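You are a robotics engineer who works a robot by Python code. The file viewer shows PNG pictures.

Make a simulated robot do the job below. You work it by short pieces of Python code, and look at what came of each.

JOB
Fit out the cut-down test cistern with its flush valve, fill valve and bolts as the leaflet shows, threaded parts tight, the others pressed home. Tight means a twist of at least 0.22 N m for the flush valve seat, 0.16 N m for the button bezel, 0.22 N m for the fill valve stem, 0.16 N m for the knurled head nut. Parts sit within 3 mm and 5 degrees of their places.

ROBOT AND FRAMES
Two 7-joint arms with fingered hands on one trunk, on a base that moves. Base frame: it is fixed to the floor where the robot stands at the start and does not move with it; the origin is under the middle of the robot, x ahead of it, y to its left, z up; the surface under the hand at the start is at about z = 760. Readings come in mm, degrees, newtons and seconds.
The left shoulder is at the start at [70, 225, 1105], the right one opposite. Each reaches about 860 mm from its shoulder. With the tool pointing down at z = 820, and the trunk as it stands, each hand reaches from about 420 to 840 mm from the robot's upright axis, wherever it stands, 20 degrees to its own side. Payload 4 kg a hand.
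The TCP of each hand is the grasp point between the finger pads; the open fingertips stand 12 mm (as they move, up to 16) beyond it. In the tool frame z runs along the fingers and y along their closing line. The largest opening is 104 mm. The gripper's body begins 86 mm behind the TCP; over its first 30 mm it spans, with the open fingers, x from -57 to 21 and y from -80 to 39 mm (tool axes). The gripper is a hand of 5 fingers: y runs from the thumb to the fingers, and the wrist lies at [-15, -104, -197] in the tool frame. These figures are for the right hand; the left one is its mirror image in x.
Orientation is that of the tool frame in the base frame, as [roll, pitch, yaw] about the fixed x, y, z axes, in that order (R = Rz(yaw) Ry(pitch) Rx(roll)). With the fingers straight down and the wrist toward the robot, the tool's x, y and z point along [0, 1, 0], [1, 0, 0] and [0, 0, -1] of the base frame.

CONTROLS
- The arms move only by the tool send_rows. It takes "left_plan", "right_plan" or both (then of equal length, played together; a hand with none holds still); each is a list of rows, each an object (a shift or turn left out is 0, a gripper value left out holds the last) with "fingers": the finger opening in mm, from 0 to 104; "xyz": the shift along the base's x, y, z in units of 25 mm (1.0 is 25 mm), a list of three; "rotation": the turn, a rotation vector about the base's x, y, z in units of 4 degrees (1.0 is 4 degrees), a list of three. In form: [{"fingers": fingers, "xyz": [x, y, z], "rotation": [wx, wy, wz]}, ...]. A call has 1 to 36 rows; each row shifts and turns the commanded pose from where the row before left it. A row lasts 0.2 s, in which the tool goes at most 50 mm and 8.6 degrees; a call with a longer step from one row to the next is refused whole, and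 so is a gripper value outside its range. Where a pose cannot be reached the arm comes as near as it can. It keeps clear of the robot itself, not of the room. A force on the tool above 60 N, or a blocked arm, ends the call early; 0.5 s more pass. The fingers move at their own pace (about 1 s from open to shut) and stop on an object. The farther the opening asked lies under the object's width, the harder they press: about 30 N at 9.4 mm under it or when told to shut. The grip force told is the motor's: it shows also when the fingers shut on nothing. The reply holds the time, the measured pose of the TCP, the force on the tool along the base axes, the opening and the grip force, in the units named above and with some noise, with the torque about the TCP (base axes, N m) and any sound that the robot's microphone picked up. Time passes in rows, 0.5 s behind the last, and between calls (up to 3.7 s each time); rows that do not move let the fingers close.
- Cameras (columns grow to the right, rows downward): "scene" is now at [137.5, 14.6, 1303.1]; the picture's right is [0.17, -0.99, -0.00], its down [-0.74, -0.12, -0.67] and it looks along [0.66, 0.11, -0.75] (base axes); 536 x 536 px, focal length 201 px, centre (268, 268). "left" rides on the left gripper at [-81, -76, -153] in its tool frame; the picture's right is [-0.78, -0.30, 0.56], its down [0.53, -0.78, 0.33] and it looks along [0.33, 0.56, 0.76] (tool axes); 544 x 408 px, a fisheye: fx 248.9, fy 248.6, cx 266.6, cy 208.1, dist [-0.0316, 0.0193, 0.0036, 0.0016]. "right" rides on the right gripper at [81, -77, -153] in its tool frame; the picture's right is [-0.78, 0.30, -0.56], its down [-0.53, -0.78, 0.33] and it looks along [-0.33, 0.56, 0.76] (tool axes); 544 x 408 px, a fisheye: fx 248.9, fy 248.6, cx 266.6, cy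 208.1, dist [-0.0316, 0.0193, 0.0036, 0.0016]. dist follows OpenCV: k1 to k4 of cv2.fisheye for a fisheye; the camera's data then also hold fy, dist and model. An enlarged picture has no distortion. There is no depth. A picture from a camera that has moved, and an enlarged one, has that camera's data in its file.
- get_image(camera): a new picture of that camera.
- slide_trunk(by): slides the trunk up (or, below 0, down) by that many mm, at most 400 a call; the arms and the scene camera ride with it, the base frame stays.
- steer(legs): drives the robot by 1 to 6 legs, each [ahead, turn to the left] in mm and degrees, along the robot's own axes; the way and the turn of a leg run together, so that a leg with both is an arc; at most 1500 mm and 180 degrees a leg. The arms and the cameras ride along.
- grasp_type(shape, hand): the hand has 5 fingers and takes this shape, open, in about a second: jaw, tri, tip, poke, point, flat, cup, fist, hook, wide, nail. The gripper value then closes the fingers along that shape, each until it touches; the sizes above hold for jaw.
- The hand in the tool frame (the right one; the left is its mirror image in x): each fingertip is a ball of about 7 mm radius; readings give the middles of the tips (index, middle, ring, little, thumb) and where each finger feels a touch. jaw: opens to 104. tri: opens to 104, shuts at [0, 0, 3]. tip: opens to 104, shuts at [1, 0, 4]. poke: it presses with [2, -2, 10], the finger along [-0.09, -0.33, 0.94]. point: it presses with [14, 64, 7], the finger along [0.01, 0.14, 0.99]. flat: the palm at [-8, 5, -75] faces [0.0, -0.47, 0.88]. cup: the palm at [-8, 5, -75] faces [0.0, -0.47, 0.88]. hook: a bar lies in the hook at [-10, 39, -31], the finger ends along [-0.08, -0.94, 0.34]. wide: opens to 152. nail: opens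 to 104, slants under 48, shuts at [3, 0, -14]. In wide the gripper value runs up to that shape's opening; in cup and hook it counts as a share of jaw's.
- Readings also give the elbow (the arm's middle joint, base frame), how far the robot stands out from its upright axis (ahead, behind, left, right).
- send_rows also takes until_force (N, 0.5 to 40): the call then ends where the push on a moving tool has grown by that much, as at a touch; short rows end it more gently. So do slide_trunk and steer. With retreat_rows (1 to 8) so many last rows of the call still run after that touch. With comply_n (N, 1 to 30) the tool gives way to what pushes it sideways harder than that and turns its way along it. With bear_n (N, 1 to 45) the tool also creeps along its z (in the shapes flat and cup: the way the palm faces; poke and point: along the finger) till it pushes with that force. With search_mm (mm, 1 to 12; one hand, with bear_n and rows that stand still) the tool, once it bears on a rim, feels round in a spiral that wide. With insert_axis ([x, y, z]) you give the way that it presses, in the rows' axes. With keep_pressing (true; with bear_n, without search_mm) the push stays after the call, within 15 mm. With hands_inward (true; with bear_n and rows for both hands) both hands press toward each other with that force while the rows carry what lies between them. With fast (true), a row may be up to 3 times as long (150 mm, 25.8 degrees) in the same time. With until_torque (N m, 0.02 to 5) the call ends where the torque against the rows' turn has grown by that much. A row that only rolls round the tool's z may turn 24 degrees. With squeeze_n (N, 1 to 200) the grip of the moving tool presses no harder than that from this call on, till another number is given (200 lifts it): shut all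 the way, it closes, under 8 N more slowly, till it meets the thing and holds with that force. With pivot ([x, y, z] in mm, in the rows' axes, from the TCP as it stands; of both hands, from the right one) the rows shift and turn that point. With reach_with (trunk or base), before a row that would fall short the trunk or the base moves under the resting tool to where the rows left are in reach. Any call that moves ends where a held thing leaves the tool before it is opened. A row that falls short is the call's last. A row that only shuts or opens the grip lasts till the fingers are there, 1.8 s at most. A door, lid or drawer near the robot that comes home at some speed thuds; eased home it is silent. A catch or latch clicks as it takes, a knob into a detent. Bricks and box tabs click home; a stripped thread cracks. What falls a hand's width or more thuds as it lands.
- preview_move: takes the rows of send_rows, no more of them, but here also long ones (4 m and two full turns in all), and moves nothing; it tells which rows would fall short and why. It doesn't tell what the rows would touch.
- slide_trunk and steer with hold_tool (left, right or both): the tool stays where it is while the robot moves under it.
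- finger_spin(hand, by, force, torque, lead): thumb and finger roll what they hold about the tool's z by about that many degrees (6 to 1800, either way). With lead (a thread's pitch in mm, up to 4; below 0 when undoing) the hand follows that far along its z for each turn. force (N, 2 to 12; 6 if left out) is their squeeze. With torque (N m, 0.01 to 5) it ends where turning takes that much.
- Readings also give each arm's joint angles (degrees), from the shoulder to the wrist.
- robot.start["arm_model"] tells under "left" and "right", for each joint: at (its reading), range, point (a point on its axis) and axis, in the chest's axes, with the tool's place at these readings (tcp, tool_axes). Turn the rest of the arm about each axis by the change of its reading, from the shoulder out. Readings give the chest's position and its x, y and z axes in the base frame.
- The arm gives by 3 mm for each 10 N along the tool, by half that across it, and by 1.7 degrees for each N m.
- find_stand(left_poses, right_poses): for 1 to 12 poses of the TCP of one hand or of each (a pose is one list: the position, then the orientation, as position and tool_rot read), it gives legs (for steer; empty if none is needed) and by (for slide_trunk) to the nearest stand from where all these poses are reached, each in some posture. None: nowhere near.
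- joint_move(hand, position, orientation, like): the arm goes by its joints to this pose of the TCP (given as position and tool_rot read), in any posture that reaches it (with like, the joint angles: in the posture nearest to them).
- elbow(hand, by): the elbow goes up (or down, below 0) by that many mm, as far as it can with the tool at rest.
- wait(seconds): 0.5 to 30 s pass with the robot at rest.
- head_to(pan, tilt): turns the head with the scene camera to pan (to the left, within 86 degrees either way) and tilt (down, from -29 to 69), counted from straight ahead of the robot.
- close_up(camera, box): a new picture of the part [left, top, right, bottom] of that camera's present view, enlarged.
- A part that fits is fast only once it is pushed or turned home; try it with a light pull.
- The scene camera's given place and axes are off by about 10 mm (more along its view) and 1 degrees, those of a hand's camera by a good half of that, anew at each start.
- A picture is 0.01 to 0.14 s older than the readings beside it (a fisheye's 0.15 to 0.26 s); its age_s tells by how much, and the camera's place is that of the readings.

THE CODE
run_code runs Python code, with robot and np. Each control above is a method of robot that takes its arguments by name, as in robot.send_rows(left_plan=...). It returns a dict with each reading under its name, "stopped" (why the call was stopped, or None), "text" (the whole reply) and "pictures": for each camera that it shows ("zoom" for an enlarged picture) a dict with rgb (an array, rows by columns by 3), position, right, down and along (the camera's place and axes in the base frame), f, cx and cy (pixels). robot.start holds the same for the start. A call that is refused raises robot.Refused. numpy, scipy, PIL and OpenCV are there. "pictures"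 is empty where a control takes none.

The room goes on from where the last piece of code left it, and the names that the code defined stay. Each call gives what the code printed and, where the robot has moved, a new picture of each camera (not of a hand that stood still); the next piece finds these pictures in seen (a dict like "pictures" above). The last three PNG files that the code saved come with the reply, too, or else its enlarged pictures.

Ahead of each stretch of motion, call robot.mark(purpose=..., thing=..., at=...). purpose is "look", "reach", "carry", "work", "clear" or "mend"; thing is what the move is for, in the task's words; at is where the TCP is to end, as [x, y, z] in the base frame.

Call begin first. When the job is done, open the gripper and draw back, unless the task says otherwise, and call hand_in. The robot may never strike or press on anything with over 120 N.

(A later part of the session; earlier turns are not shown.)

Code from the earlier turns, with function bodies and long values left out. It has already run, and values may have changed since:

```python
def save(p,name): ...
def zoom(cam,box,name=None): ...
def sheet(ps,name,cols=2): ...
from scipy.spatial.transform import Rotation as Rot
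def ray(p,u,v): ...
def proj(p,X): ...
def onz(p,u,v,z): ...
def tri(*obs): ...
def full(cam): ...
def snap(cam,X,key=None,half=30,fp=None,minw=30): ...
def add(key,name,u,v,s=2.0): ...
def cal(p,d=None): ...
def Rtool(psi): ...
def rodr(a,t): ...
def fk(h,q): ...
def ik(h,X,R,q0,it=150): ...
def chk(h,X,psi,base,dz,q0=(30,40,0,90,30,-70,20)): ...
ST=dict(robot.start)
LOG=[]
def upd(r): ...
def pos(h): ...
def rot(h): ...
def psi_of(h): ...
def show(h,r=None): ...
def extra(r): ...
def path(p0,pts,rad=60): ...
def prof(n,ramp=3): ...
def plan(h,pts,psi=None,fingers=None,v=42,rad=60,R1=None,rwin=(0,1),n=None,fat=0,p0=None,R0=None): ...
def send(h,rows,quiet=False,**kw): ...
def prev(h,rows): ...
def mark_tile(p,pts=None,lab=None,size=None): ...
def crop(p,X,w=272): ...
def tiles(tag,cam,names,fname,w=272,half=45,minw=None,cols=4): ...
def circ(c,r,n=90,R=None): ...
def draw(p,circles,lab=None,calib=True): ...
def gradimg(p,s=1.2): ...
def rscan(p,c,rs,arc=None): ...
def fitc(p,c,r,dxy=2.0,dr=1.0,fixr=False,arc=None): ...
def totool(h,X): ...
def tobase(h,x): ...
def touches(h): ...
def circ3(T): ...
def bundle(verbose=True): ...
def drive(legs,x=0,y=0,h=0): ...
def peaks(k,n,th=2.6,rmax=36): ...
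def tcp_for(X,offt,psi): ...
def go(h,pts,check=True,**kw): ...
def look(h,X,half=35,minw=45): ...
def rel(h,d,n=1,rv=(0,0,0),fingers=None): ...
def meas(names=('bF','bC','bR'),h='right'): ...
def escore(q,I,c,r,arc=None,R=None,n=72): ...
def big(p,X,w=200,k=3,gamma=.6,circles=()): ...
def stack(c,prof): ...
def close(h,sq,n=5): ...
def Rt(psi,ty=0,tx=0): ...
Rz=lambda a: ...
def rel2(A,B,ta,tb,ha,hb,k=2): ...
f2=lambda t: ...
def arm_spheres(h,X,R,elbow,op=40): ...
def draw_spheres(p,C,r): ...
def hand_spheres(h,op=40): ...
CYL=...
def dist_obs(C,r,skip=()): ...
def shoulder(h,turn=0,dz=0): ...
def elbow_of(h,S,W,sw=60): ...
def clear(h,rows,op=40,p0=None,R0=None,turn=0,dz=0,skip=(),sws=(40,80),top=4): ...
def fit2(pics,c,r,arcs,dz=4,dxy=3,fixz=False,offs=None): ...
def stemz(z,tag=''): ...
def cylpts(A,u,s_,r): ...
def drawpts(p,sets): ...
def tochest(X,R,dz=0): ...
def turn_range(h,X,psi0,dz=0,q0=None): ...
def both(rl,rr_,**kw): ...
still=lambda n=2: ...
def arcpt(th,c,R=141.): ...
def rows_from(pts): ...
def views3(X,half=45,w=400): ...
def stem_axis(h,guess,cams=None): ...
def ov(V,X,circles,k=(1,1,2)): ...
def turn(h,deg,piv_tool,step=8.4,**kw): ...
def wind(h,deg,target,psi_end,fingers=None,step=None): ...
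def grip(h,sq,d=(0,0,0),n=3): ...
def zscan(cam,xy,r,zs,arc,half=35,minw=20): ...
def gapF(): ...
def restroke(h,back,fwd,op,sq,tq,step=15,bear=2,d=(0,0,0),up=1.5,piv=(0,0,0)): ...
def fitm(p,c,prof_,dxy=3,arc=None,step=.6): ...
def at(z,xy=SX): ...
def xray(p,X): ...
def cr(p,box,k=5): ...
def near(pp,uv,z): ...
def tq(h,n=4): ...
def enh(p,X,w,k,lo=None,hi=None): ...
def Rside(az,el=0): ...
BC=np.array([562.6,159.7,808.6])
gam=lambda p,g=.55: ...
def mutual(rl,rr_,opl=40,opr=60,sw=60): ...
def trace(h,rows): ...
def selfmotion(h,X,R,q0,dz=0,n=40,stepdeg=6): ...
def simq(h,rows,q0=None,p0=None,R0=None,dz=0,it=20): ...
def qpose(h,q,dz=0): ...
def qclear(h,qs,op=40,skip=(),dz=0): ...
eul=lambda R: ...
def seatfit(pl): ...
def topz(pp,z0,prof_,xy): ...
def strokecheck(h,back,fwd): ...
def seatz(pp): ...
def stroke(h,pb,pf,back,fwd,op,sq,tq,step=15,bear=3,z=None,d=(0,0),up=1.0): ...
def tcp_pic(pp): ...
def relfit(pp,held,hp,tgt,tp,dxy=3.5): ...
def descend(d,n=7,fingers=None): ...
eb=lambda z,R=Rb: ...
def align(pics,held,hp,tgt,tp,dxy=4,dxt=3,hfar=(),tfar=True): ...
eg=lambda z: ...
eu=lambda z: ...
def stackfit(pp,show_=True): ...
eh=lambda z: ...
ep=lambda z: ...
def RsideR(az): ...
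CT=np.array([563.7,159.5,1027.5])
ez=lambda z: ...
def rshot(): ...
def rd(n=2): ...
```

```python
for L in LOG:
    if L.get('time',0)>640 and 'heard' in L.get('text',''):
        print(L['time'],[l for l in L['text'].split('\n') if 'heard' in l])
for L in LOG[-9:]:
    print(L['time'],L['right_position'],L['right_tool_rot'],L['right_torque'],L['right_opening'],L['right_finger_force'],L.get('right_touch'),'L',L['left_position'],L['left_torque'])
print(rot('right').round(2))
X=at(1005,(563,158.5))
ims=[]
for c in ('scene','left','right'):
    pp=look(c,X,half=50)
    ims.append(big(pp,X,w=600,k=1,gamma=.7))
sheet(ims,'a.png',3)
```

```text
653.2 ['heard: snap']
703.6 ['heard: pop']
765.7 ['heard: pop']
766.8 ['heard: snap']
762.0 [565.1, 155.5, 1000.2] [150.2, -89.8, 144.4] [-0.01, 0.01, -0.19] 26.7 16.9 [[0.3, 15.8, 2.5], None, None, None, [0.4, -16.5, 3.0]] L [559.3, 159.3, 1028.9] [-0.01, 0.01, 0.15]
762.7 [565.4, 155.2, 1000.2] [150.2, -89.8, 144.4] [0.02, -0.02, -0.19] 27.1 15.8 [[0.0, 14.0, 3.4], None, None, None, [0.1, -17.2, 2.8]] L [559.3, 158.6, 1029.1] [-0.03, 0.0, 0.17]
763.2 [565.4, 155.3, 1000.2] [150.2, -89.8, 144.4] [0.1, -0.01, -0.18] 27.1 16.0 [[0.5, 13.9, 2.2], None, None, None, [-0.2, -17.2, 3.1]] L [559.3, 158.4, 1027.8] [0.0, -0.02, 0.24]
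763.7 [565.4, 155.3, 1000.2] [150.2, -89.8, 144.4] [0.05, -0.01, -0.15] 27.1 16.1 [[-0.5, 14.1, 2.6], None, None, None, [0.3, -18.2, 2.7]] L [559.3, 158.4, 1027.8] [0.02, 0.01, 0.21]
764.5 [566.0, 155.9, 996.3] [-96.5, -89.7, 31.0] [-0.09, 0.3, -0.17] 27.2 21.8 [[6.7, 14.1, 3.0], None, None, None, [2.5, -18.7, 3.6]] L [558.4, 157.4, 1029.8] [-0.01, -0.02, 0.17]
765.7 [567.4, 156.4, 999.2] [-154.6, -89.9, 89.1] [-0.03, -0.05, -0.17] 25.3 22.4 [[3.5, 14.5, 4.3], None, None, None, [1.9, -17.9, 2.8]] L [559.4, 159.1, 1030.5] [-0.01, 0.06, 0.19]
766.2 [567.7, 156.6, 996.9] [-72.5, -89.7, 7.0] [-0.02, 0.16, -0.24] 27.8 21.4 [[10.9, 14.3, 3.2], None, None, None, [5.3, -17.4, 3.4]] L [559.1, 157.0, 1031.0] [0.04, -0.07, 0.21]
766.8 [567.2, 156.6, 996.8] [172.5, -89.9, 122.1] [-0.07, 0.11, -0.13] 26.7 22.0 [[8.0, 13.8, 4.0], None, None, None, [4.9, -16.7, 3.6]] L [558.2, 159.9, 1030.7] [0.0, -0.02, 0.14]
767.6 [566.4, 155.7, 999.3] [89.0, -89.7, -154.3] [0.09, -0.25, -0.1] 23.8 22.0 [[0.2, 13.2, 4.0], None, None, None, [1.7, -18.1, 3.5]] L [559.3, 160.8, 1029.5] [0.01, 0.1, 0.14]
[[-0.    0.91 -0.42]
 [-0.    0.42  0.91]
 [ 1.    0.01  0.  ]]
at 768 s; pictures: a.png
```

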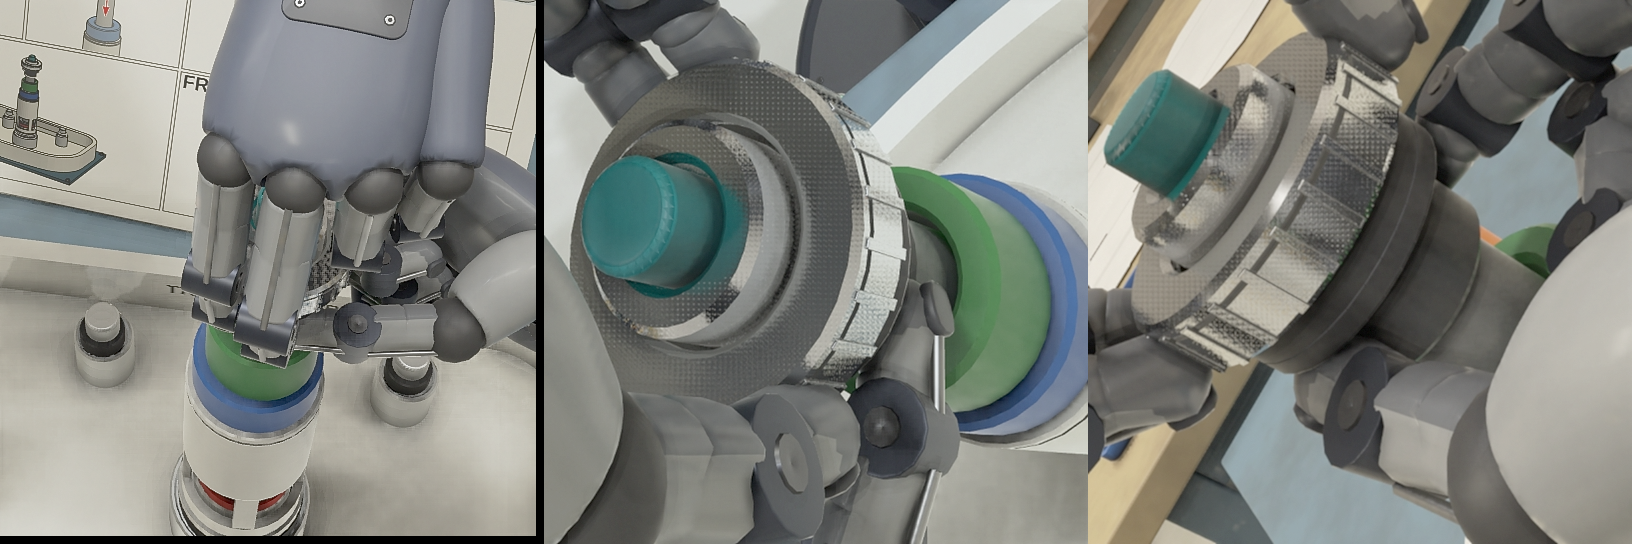

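```python
def psi_rot(rpy):
    R=Rot.from_euler('xyz',rpy,degrees=True).as_matrix();return np.degrees(np.arctan2(R[1,1],R[0,1]))
for i,L in enumerate(LOG):
    try:
        tl,tr=L['left_torque'][2],L['right_torque'][2]
    except Exception: continue
    if max(abs(tl),abs(tr))>0.11:
        print(i,L['time'],'L',tl,round(psi_rot(L['left_tool_rot']),1),L['left_finger_force'],L['left_opening'],'| R',tr,round(psi_rot(L['right_tool_rot']),1),L['right_finger_force'],L['right_opening'],[round(x) for x in L['right_position']],(L['stopped'] or '')[:30])
```

```text
109 281.6 L 0.39 103.3 0.1 33.9 | R -0.02 20.0 0.0 40.6 [640, 4, 944] 
117 307.9 L 0.3 -105.0 24.5 11.3 | R 0.01 20.1 0.0 40.6 [638, 0, 944] stopped in row 9 (left hand): 
118 308.4 L 0.3 -105.0 24.3 11.3 | R 0.01 20.1 0.0 40.6 [638, 0, 944] 
119 308.9 L 0.27 -105.0 24.1 11.3 | R -0.02 20.1 0.0 40.6 [638, 0, 944] 
168 429.7 L 0.0 -24.9 0.1 59.9 | R 0.16 -9.4 19.6 35.3 [572, 324, 972] 
169 431.0 L 0.02 -24.9 0.1 59.9 | R 0.14 -18.5 19.7 35.4 [572, 321, 972] 
178 449.3 L -0.03 -24.9 0.1 59.9 | R 0.12 100.4 23.4 34.0 [566, 325, 972] 
181 454.2 L 0.06 -24.9 0.1 91.2 | R 0.12 -16.0 23.8 33.5 [573, 322, 970] 
185 468.2 L -0.11 -25.5 22.5 19.9 | R 0.18 55.2 24.0 33.2 [568, 324, 972] stopped in row 7 (right hand):
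186 468.7 L -0.13 -25.5 21.8 19.9 | R 0.19 55.2 24.5 33.2 [568, 324, 972] 
187 469.2 L -0.13 -25.5 21.8 19.9 | R 0.25 55.3 23.5 33.6 [568, 324, 972] 
188 470.2 L -0.21 -25.5 21.5 20.2 | R 0.25 51.7 23.1 33.6 [569, 324, 973] 
189 470.7 L -0.13 -25.5 22.3 20.2 | R 0.26 51.7 23.5 33.6 [569, 324, 973] 
190 471.2 L -0.17 -25.5 21.9 20.2 | R 0.25 51.7 24.1 33.6 [569, 324, 973] 
222 556.2 L -0.01 -24.6 0.1 55.3 | R 0.18 140.6 23.6 33.4 [562, 162, 838] stopped in row 12 (right hand)
223 557.4 L -0.02 -24.6 0.2 55.3 | R 0.4 135.0 28.3 31.6 [562, 162, 838] stopped in row 4 (right hand):
224 558.0 L -0.02 -24.6 0.1 55.3 | R 0.45 135.1 28.3 31.7 [562, 162, 838] 
225 558.5 L -0.01 -24.6 0.1 55.3 | R 0.46 135.2 28.1 31.7 [562, 162, 838] 
226 559.0 L 0.01 -24.6 0.1 55.3 | R 0.43 135.2 27.8 31.7 [562, 162, 838] 
300 761.0 L 0.19 179.0 15.6 42.1 | R -0.14 24.6 15.6 26.7 [565, 155, 1000] 
301 761.5 L 0.18 179.0 16.3 42.1 | R -0.17 24.6 15.3 26.7 [565, 156, 1000] 
302 762.0 L 0.15 179.0 15.7 42.2 | R -0.19 24.6 16.9 26.7 [565, 156, 1000] 
303 762.7 L 0.17 176.4 15.3 42.2 | R -0.19 24.6 15.8 27.1 [565, 155, 1000] 
304 763.2 L 0.24 176.1 15.8 42.2 | R -0.18 24.6 16.0 27.1 [565, 155, 1000] 
305 763.7 L 0.21 176.3 15.9 42.2 | R -0.15 24.6 16.1 27.1 [565, 155, 1000] 
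306 764.5 L 0.17 176.3 16.3 41.9 | R -0.17 24.5 21.8 27.2 [566, 156, 996] 
307 765.7 L 0.19 172.2 16.3 42.2 | R -0.17 24.5 22.4 25.3 [567, 156, 999] 
308 766.2 L 0.21 172.1 15.9 42.2 | R -0.24 24.5 21.4 27.8 [568, 157, 997] 
309 766.8 L 0.14 172.2 16.3 42.5 | R -0.13 24.6 22.0 26.7 [567, 157, 997] 
310 767.6 L 0.14 172.2 16.2 42.0 | R -0.1 24.7 22.0 23.8 [566, 156, 999]
at 768 s; pictures: none, as the robot has not moved
```

```python
robot.mark(purpose='work',thing='button bezel',at=[559,159.5,1028])
r=send('right',[{'fingers':0}]*2,squeeze_n=18)
pA=look('left',at(1035,(563,158.5)),half=30)
rows=[{'fingers':0}]*2+rel('left',[0,0,0],5,rv=(0,0,-5))+still(2)
piv=[float(x) for x in rot('left')@np.array([0.2,-4.5,0])]
print(robot.preview_move(left_plan=rows)['text'][:80])
r=send('left',rows,pivot=piv,bear_n=10,squeeze_n=21)
print('right',ST['right_torque'],ST['right_contact_force'],psi_of('left'))
rd(2)
pB=look('left',at(1035,(563,158.5)),half=30)
sheet([pA,pB],'a.png',2)
```

```text
right t 768.4 pos [566.4 155.8 999.1] rot [103.1, -89.6, -168.4] F [-0.8, -2.3, 0.1] T [0.1, -0.15, -0.1] open 23.8 grip 18.0 | stop: None
   > left_mean force: [-0.03, 1.31, 2.34]
   > left_touch: [[-7.2, 20.7, 3.7], [8.2, 21.1, 5.0], -, -, [-0.5, -32.1, 3.0]]
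   > right_mean force: [0.39, -1.11, -0.05]
   > right_touch: [[0.9, 14.5, 3.6], -, -, -, [2.6, -18.2, 3.4]]
   > right joints allow a turn about the tool's z of: [180.0, -190.0]
every row is in reach
left fingertips at the last pose, as now bent (base frame)
left t 770.3 pos [ 559.7  159.  1026.4] rot [179.5, -0.7, -102.9] F [-0.7, 1.8, 10.1] T [-0.02, 0.04, 0.28] open 41.3 grip 21.3 | stop: None
   > left_mean force: [-0.61, 1.43, 10.02]
   > left_touch: [[-6.8, 21.1, 4.7], [7.4, 21.0, 3.7], -, -, [-0.4, -31.4, 2.8]]
   > right_mean force: [0.82, -0.04, -0.11]
   > right_touch: [[1.1, 14.7, 3.6], -, -, -, [2.0, -17.2, 1.6]]
   > left joints allow a turn about the tool's z of: [80.0, -290.0]
right [0.04, -0.1, -0.23] [1.3, -0.4, -0.2] 167.09389134453784
[-0.01, 0.03, 0.22] [0.03, -0.11, -0.25] [-0.7, 1.2, 9.6] [0.8, 0.7, 1.0] 167.1 ['left_mean force: [-1.01, 1.0, 10.06]', 'right_mean force: [0.64, -0.13, -0.1]']
[-0.02, 0.05, 0.25] [0.02, -0.08, -0.21] [-1.3, 1.2, 8.4] [1.6, -0.5, -1.2] 167.1 ['left_mean force: [-0.91, 1.0, 9.23]', 'right_mean force: [0.98, -0.05, 0.15]']
[ 0.23 -0.23]
at 771 s; pictures: scene, left, a.png
```

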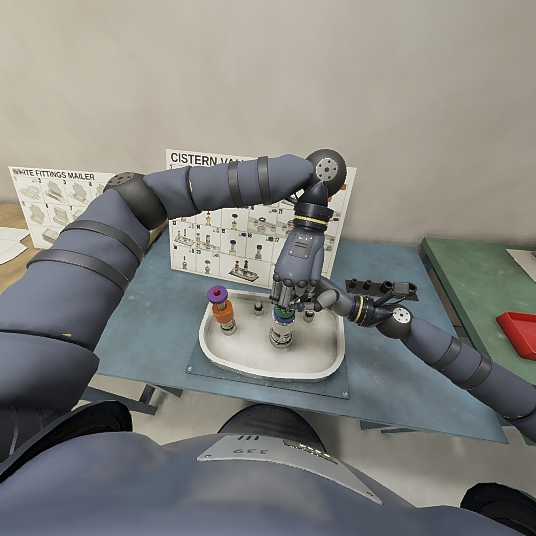

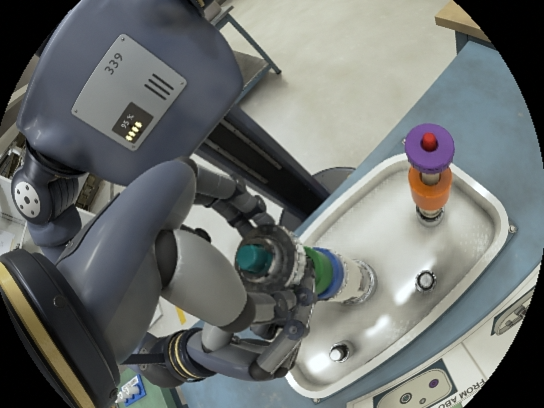

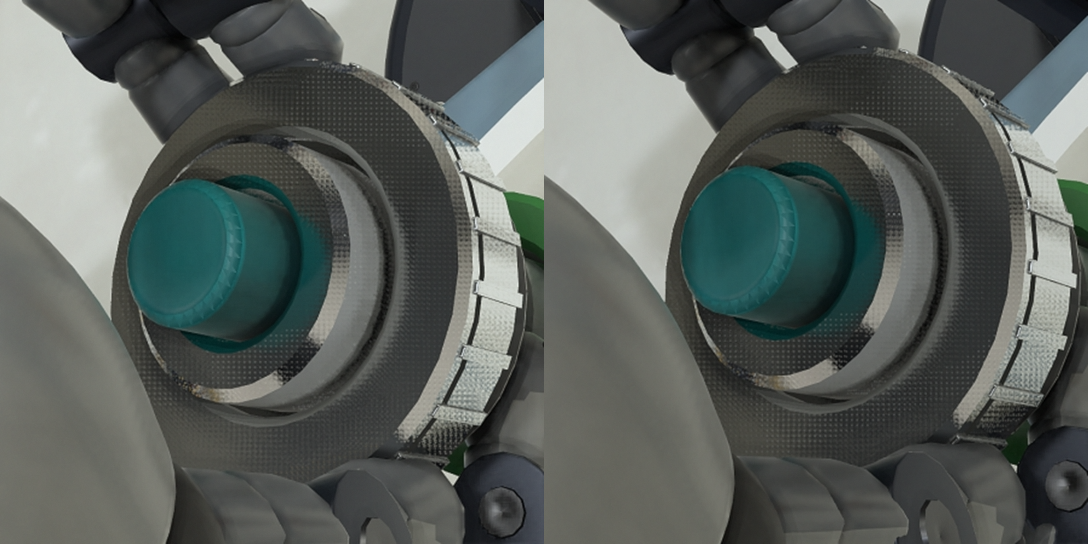

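```python
print({k:(np.round(v[0],0).tolist() if hasattr(v[0],'__len__') else v[0],)+tuple(v[1:]) for k,v in CYL.items()})
print('CT',CT)
rows=[{'fingers':80}]+plan('right',[np.array([566.1,157.4,897.])],v=25)
print(robot.preview_move(right_plan=rows)['text'])
s=simq('right',rows[1:],it=14)
for t in s[::2]: print(t[0].round(0),round(t[1],1),t[2].round(0))
print(qclear('right',[t[0] for t in s],op=80)[:8])
print([l for l in ST['text'].split('\n') if 'right' in l])
```

```text
{'sl1': (800, -79, 11, 798), 'sl2': (800, -129, 11, 798), 'sl3': (802, -194, 16, 799), 'boltL': (638, 241, 10, 830), 'boltR': (639, 80, 10, 830), 'stem': (567.1, 320.2, 10.5, 958), 'stemlow': (567.1, 320.2, 19, 868), 'float': (567.1, 320.2, 26.5, 912), 'head': (567.4, 320.4, 24.5, 976), 'pin': (567.1, 320.2, 7, 987), 'sl4': (803, -270, 20, 800), 'tube': (562.7, 159.4, 12.7, 1006), 'cage': (562.6, 159.7, 29, 927), 'blue': (562.6, 159.7, 26.5, 946), 'green': (562.6, 159.7, 22.5, 975), 'cup': (563, 159.5, 23, 1028), 'housing': (563, 159.5, 16, 1040), 'pin2': (564, 159.5, 8.5, 1050)}
CT [ 563.7  159.5 1027.5]
every row is in reach
right fingertips at the last pose, as now bent (base frame): [[581.0, 169.0, 898.0], [589.0, 104.0, 889.0], [590.0, 96.0, 872.0], [590.0, 92.0, 860.0], [545.0, 151.0, 899.0]]
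[ 26.  49. -53. 121. 131. -22.   8.] 0.0 [ 368. -316.  974.]
[ 20.  46. -51. 116. 132. -25.   2.] 0.0 [ 353. -304.  954.]
[ 15.  42. -48. 110. 134. -30.  -6.] 0.0 [ 337. -287.  931.]
[ 13.  40. -48. 107. 134. -32.  -9.] 0.0 [ 331. -279.  923.]
[('cage', (9, 6, 22)), ('blue', (11, 4, 22)), ('green', (15, 4, 22)), ('cup', (15, 2, 22))]
['right_position: [566.1, 155.9, 998.9]', 'right_tool_rot: [101.2, -89.7, -166.6]', 'right_contact_force: [1.6, -0.5, -1.2]', 'right_mean force: [0.98, -0.05, 0.15]', 'right_torque: [0.02, -0.08, -0.21]', 'right_opening: 24.6', 'right_finger_force: 18.0', 'right_shape: tip', 'right_fingertips: [[0.9, 17.6, 3.8], [-8.2, -2.1, -58.6], [-25.3, -4.5, -65.2], [-37.0, -5.7, -69.1], [1.6, -22.0, 3.4]]', 'right_touch: [[1.2, 15.2, 3.9], -, -, -, [1.6, -17.5, 2.5]]', 'right_joint angles: [26.8, 49.7, -54.0, 121.8, 130.8, -20.6, 9.6]', 'right_elbow: [371.8, -319.4, 975.9]']
at 771 s; pictures: scene
```

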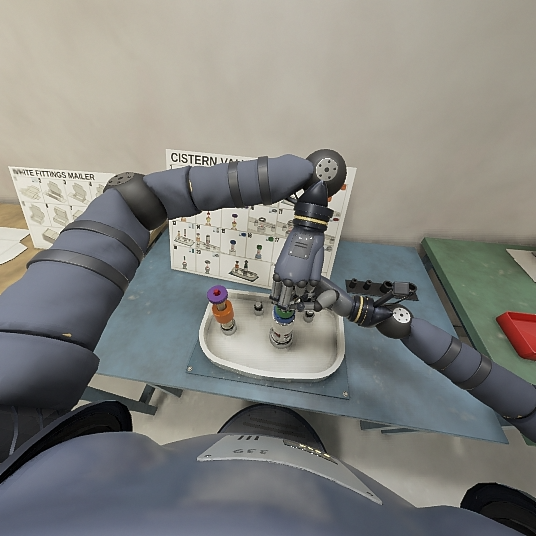

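```python
rows=[{'fingers':80}]+plan('right',[np.array([566.1,157.4,903.])],v=25)
s=simq('right',rows[1:],it=14)
c=qclear('right',[t[0] for t in s],op=80,skip=('cage','blue','green','cup','tube','housing','pin2'));print(c)
if c[0][1][0]>8:
    robot.mark(purpose='clear',thing='black cup',at=[566,156,999])
    piv=[float(x) for x in rot('left')@np.array([0.2,-4.5,0])]
    r=send('left',rel('left',[0,0,1.5],2,rv=(0,0,5)),pivot=piv)
    robot.mark(purpose='reach',thing='flush valve cage',at=[566.1,157.4,903])
    r=send('right',rows,until_force=8)
    print(ST['left_contact_force'],ST['left_torque'],ST['right_fingertips'])
    X=at(930,BC)
    ims=[stackfit(look('scene',at(930,BC),half=100))]
    pp=look('right',at(900,BC),half=70);ims.append(big(pp,at(900,BC),w=500,k=2,gamma=.9))
    sheet(ims,'a.png',2)
```

```text
[('boltR', (22, 6, 14)), ('boltL', (79, 6, 26)), ('float', (112, 6, 23)), ('head', (114, 6, 23))]
left t 772.4 pos [ 558.   160.  1027.4] rot [179.5, -0.6, -98.0] F [0.4, 1.8, 7.9] T [-0.02, -0.03, 0.14] open 40.9 grip 21.3 | stop: None
   > left_touch: [[-7.1, 20.0, 3.7], [7.8, 21.0, 4.5], -, -, [3.5, -31.6, 2.2]]
   > right_touch: [[-0.1, 14.1, 3.4], -, -, -, [1.3, -18.3, 2.8]]
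   > left joints allow a turn about the tool's z of: [80.0, -280.0]
right t 777.9 pos [567.1 157.5 904.6] rot [148.8, -89.8, 146.0] F [1.9, -3.4, 0.9] T [-0.07, -0.04, -0.01] open 78.3 grip 0.2 | stop: None
   > left_touch: [[-7.2, 20.0, 4.3], [8.4, 19.1, 4.1], -, -, [-1.3, -32.6, 2.9]]
   > right_touch: [-, [-10.6, 5.4, -23.8], -, -, -]
   > right joints allow a turn about the tool's z of: [190.0, -160.0]
   > heard: snap
[0.4, 2.7, 8.3] [0.02, 0.01, 0.04] [[-0.4, 47.8, 3.9], [-7.9, -3.1, -47.0], [-24.2, -7.1, -55.6], [-36.9, -8.3, -62.0], [-0.3, -47.5, 3.5]]
boss [563.3 159.9 808.6] cage [563.3 159.8 925.2] blue [564.8 159.7 944. ] green [565.  158.8 971.3]
at 778 s; pictures: scene, right, left, a.png
```

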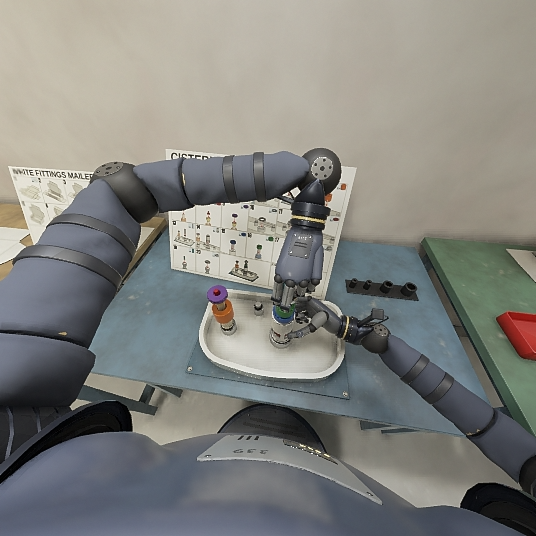

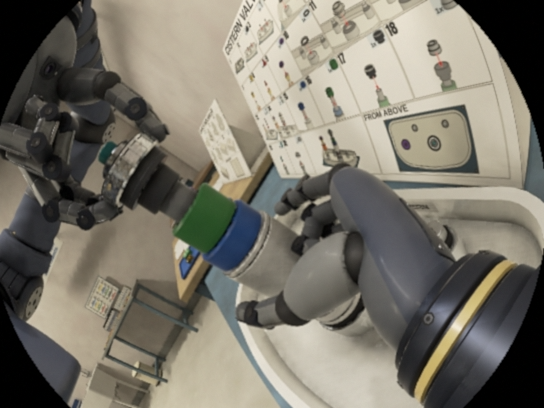

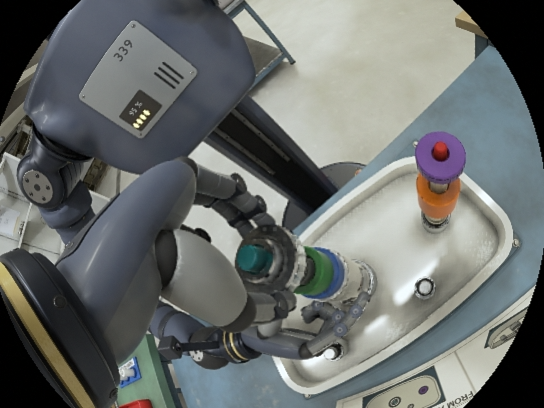

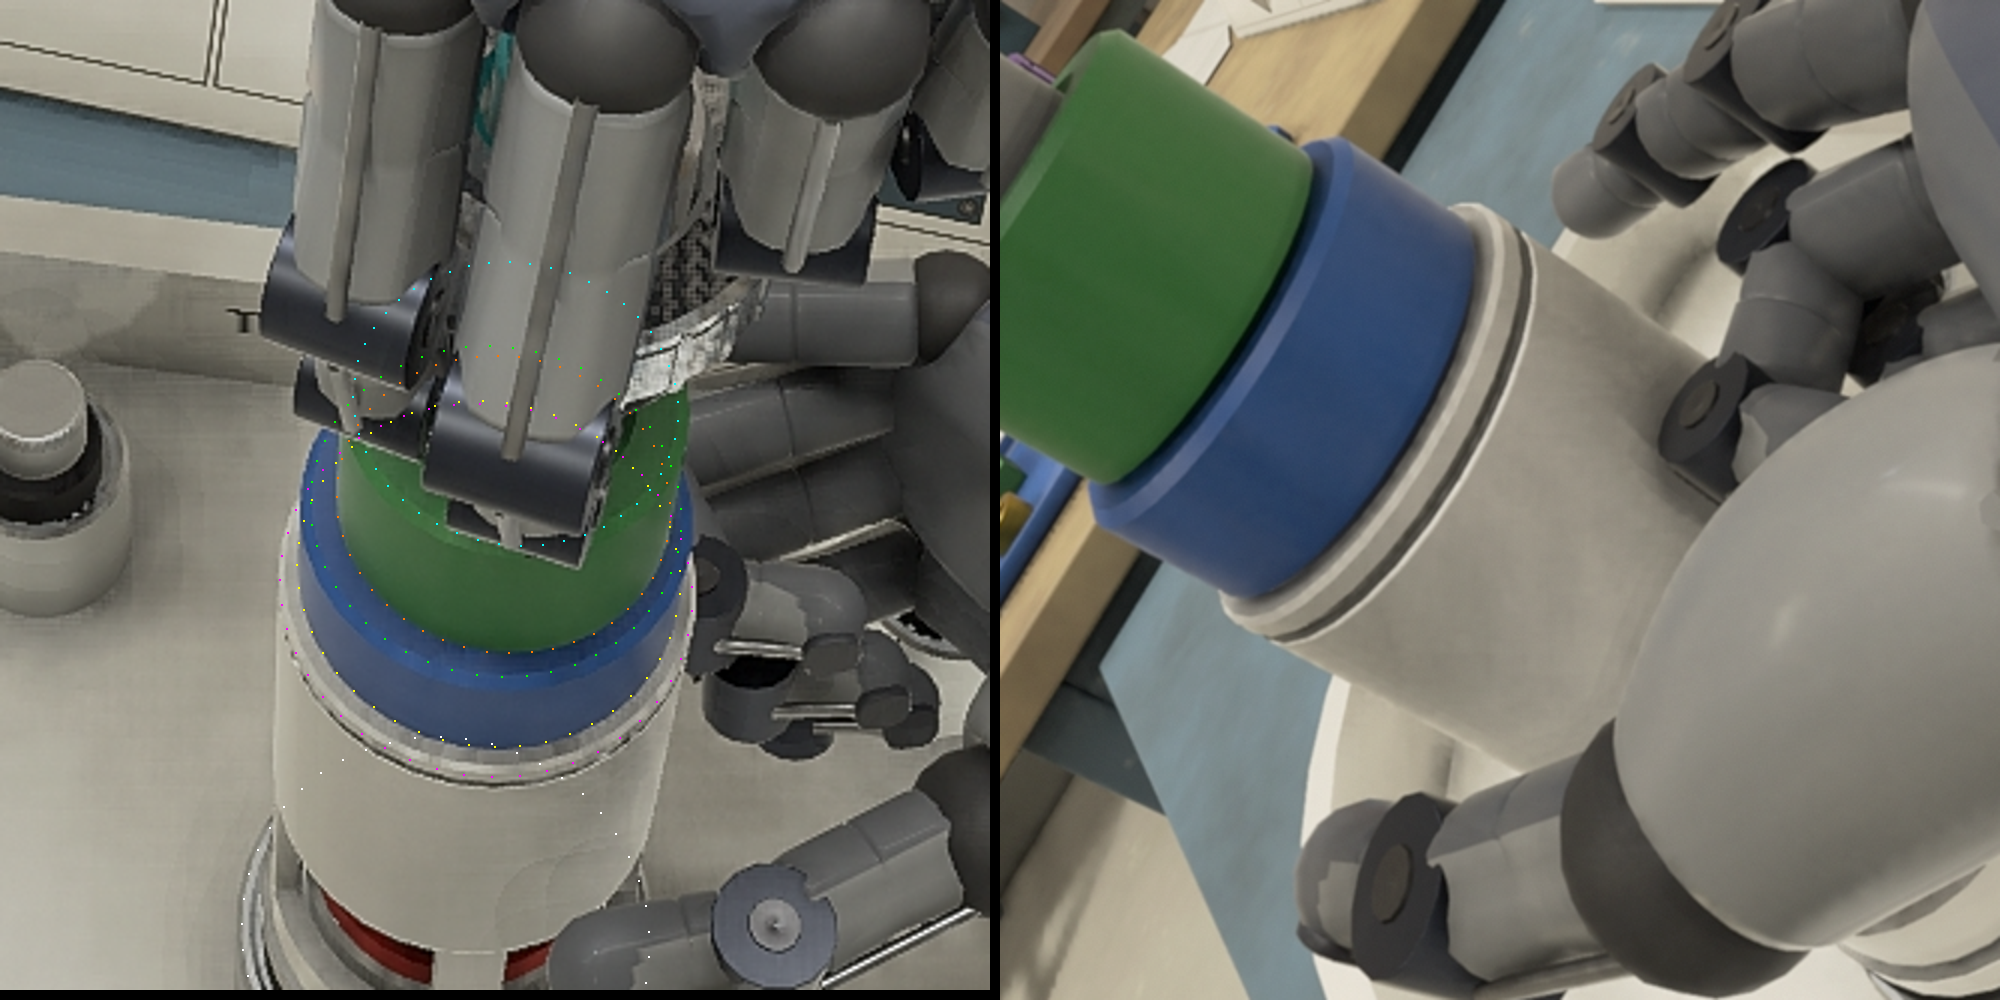

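```python
zt=rot('right')[:,2]
robot.mark(purpose='work',thing='flush valve cage',at=[568.5,154,905])
r=send('right',rel('right',-4*zt,1,fingers=66)+[{'fingers':0}]*3,squeeze_n=9)
print(ST['right_fingertips'],ST['left_contact_force'])
ims=[]
pp=look('scene',at(850,BC),half=45);ims.append(big(pp,at(850,BC),w=500,k=2,gamma=.8))
pp=look('right',at(900,BC),half=70);ims.append(big(pp,at(900,BC),w=500,k=2,gamma=.9))
sheet(ims,'a.png',2)
```

```text
right t 779.8 pos [566.9 155.  902.5] rot [136.3, -89.8, 158.5] F [-0.8, -0.9, -0.1] T [0.01, -0.01, -0.01] open 50.6 grip 9.2 | stop: None
   > left_mean force: [0.34, 0.87, 7.3]
   > left_touch: [[-7.4, 20.0, 4.9], [7.3, 20.7, 3.9], -, -, [0.9, -32.6, 2.5]]
   > right_mean force: [-0.17, -0.42, -0.07]
   > right_touch: [[0.1, 28.4, 4.8], -, -, -, [0.2, -28.9, 4.0]]
   > right joints allow a turn about the tool's z of: [190.0, -160.0]
   > heard: pop
[[-0.5, 31.6, 4.0], [-9.2, -4.1, -52.8], [-24.9, -6.5, -61.3], [-35.9, -7.6, -67.1], [0.2, -34.5, 2.9]] [0.7, 0.9, 7.9]
at 780 s; pictures: scene, right, a.png
```

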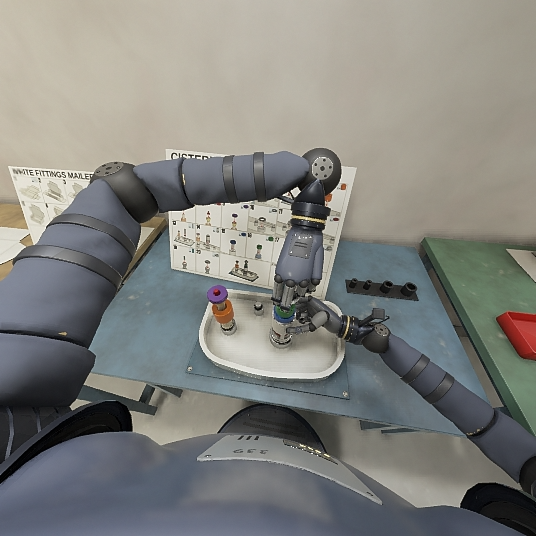

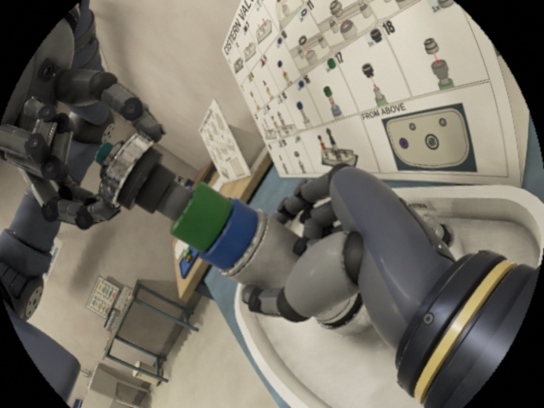

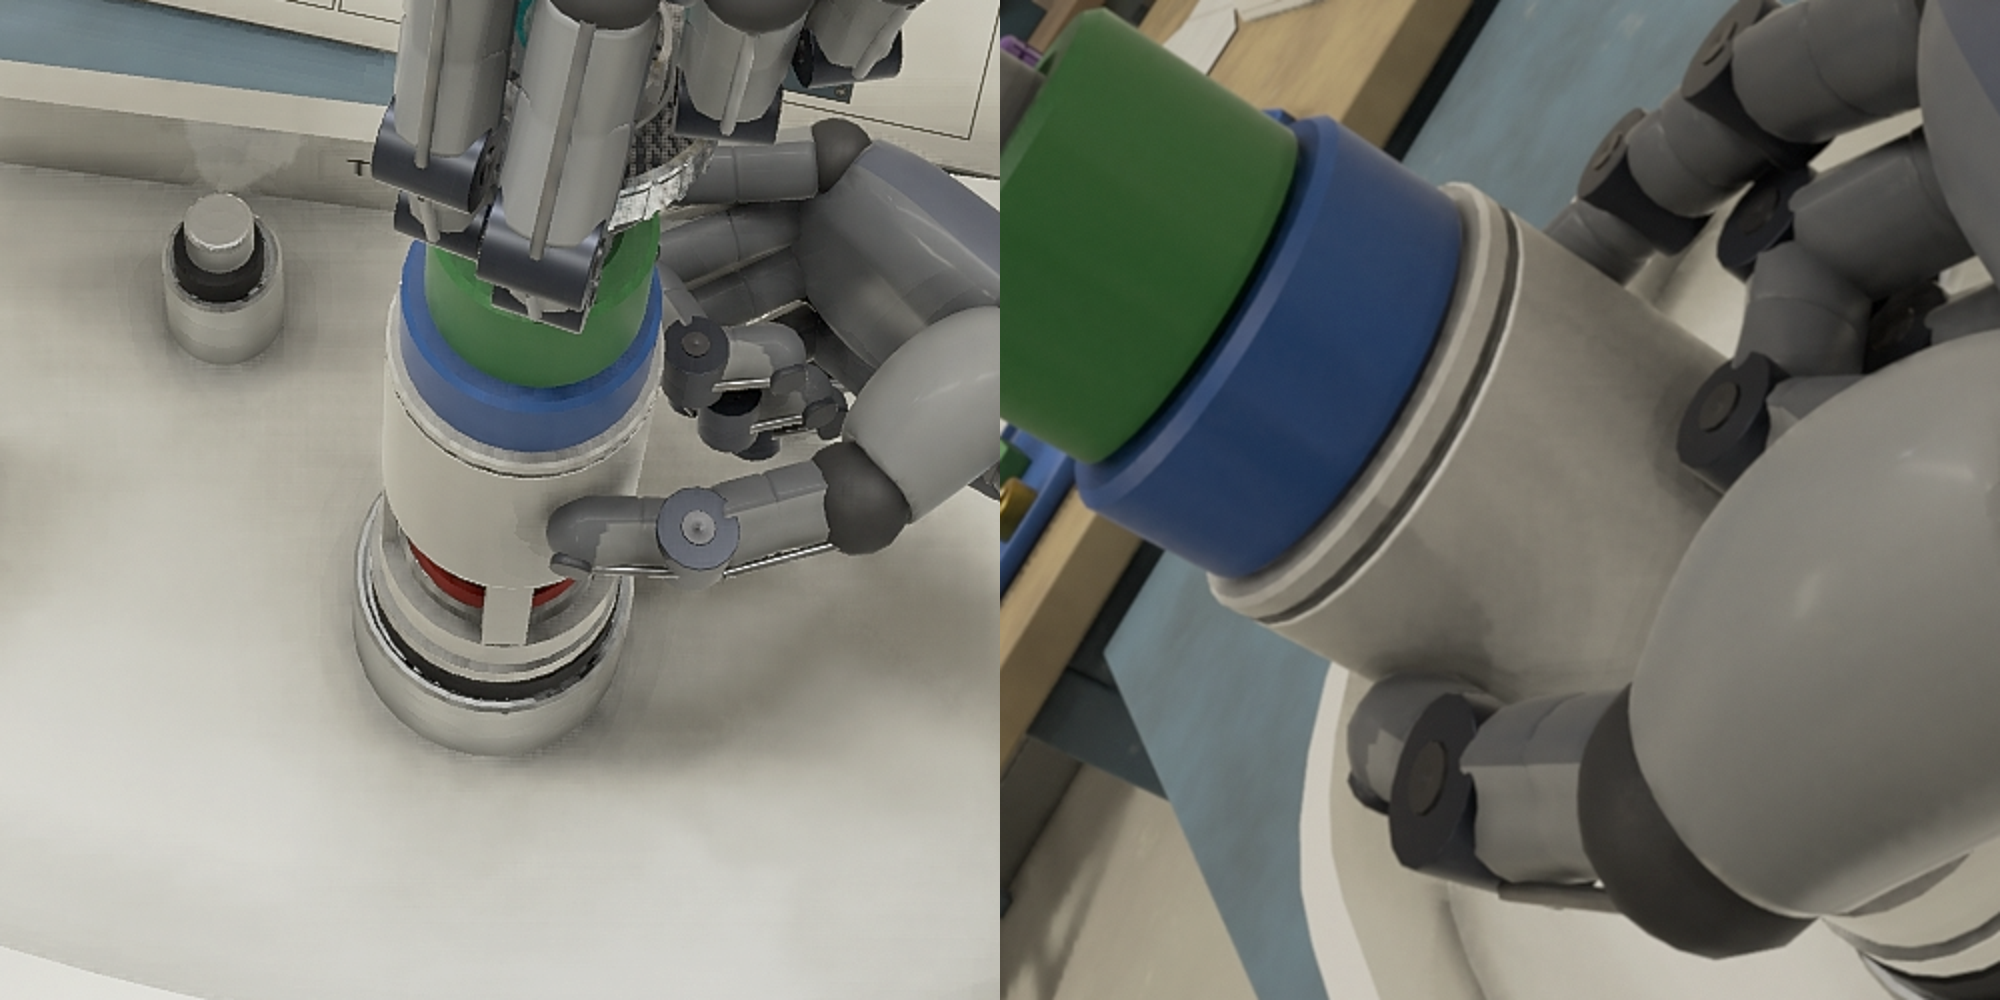

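```python
pS0=look('scene',at(850,BC),half=45)
r=send('right',rel('right',[0,0,5],5)+still(2),until_force=4.5)
print(ST['left_contact_force'])
pS1=look('scene',at(850,BC),half=45)
sheet([big(pS0,at(850,BC),w=500,k=2,gamma=.8),big(pS1,at(850,BC),w=500,k=2,gamma=.8)],'a.png',2)
```

```text
right t 781.3 pos [566.6 153.5 908.6] rot [136.3, -89.8, 158.5] F [-1.2, 0.2, -0.9] T [0.03, -0.01, 0.03] open 50.6 grip 8.5 | stop: None
   > left_mean force: [0.62, 0.59, 7.04]
   > left_touch: [[-7.4, 20.2, 3.7], [8.4, 21.2, 4.2], -, -, [0.2, -32.8, 3.6]]
   > right_mean force: [-0.17, -0.4, -0.72]
   > right_touch: [[-1.4, 28.7, 5.0], -, -, -, [-0.5, -30.0, 4.3]]
   > right joints allow a turn about the tool's z of: [190.0, -160.0]
[0.6, 2.1, 8.7]
at 782 s; pictures: scene, right, a.png
```

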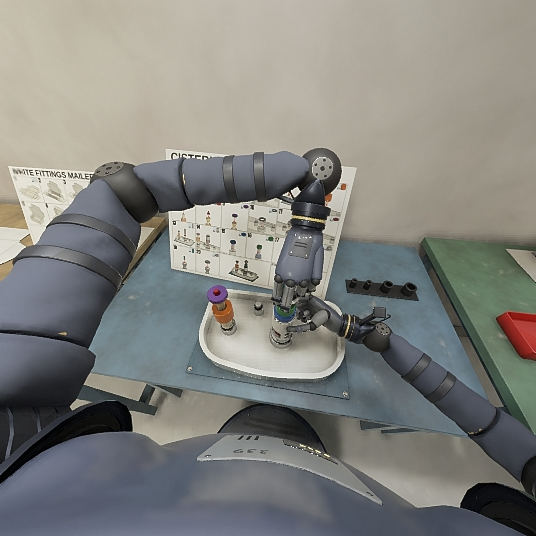

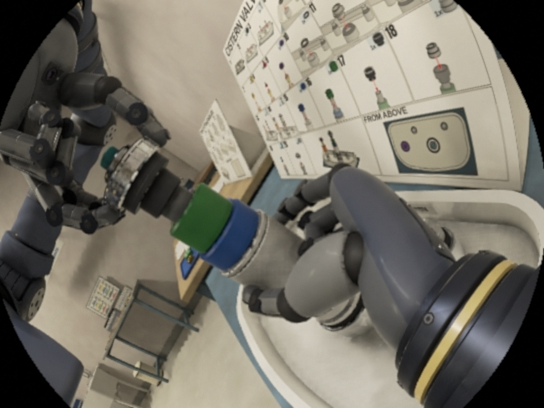

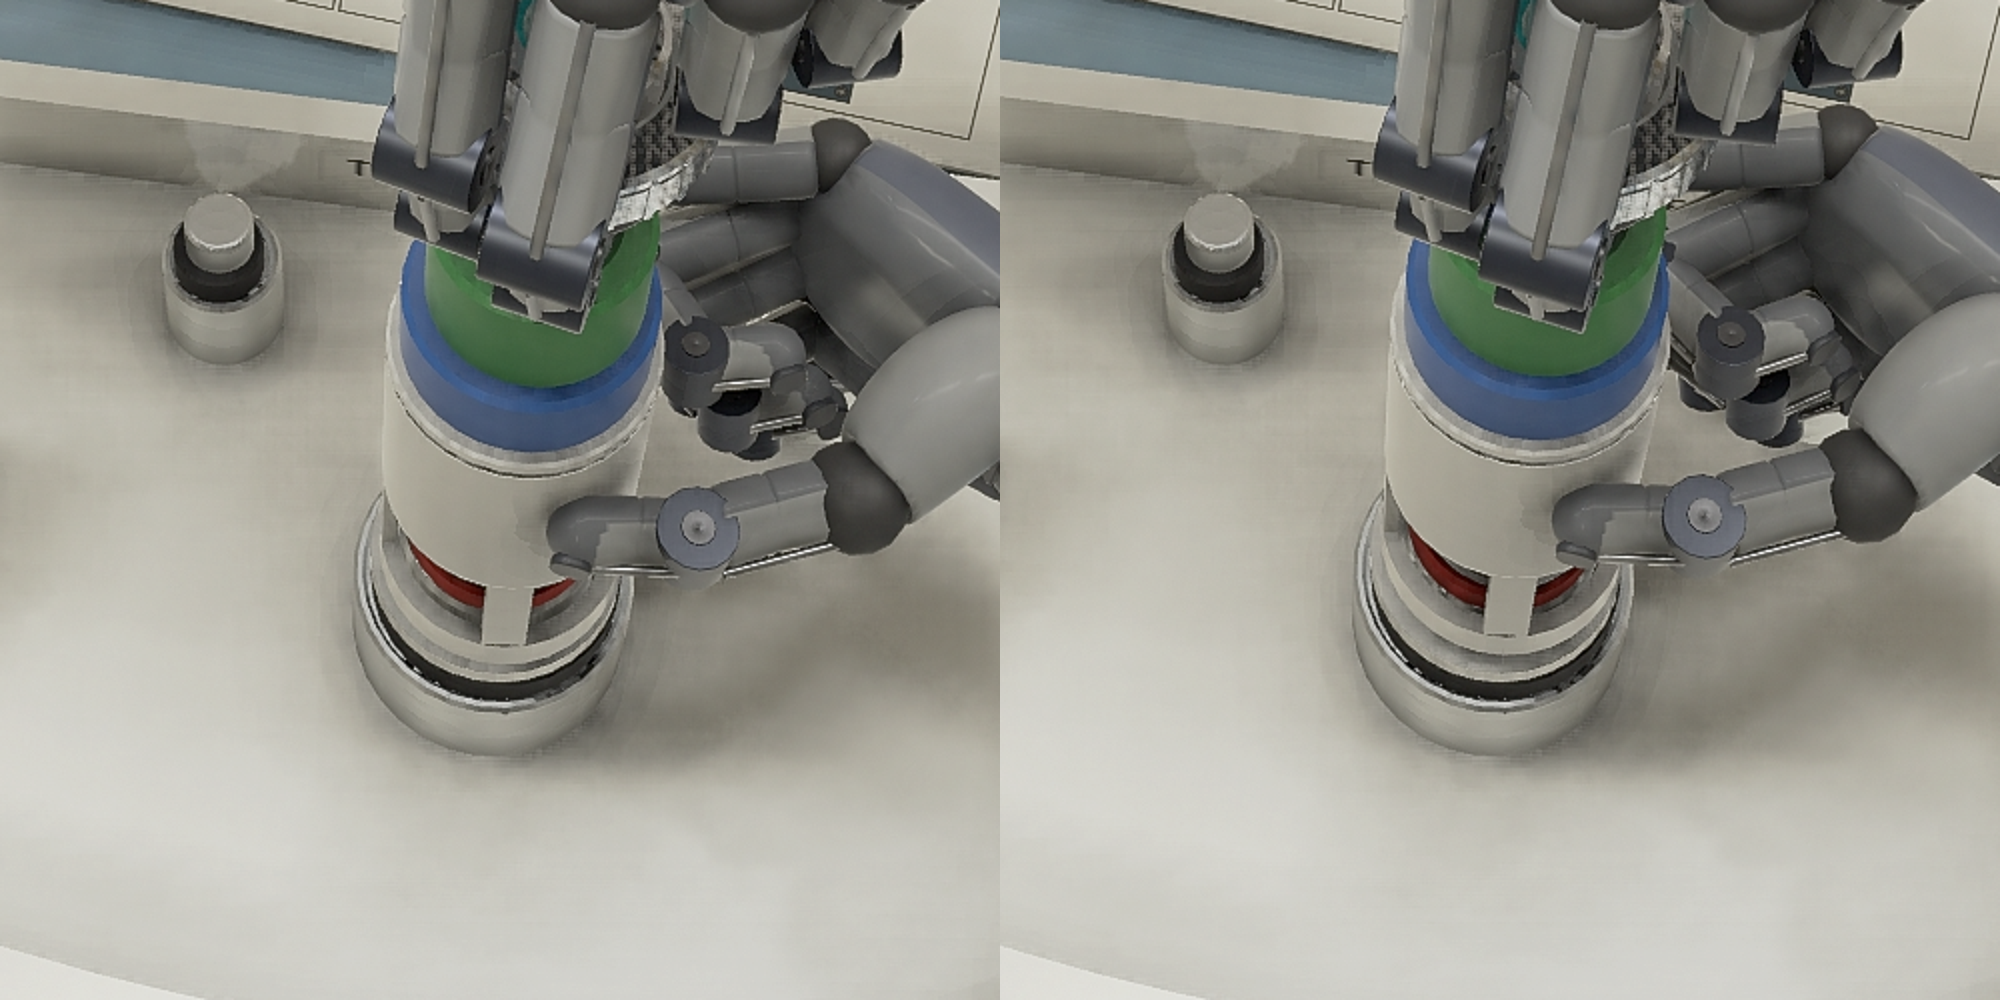

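```python
robot.mark(purpose='work',thing='black cup',at=[558.5,160,1034])
pT0=look('scene',at(845,BC),half=35);pR0=look('right',at(995,BC),half=35);pL0=look('left',at(845,BC),half=45)
r=send('left',rel('left',[0,0.5,7.5],4)+still(2),until_force=12)
pT1=look('scene',at(845,BC),half=35);pR1=look('right',at(995,BC),half=35);pL1=look('left',at(845,BC),half=45)
sheet([big(pT0,at(845,BC),w=250,k=3,gamma=.7),big(pR0,at(995,BC),w=375,k=2,gamma=.6),big(pT1,at(845,BC),w=250,k=3,gamma=.7),big(pR1,at(995,BC),w=375,k=2,gamma=.6)],'a.png',2)
```

```text
left t 783.4 pos [ 558.2  160.6 1031.1] rot [179.6, -0.6, -98.2] F [-0.8, 0.5, -1.2] T [0.02, 0.06, 0.01] open 40.0 grip 21.6 | stop: None
   > left_mean force: [-0.25, 0.3, -1.18]
   > left_touch: [[-7.5, 20.1, 3.6], [7.7, 21.8, 4.3], -, -, [0.8, -32.0, 2.3]]
   > right_mean force: [-0.04, -0.41, -1.02]
   > right_touch: [[-0.8, 28.6, 5.2], -, -, -, [-0.2, -28.9, 4.4]]
   > left joints allow a turn about the tool's z of: [80.0, -290.0]
at 783 s; pictures: scene, left, a.png
```

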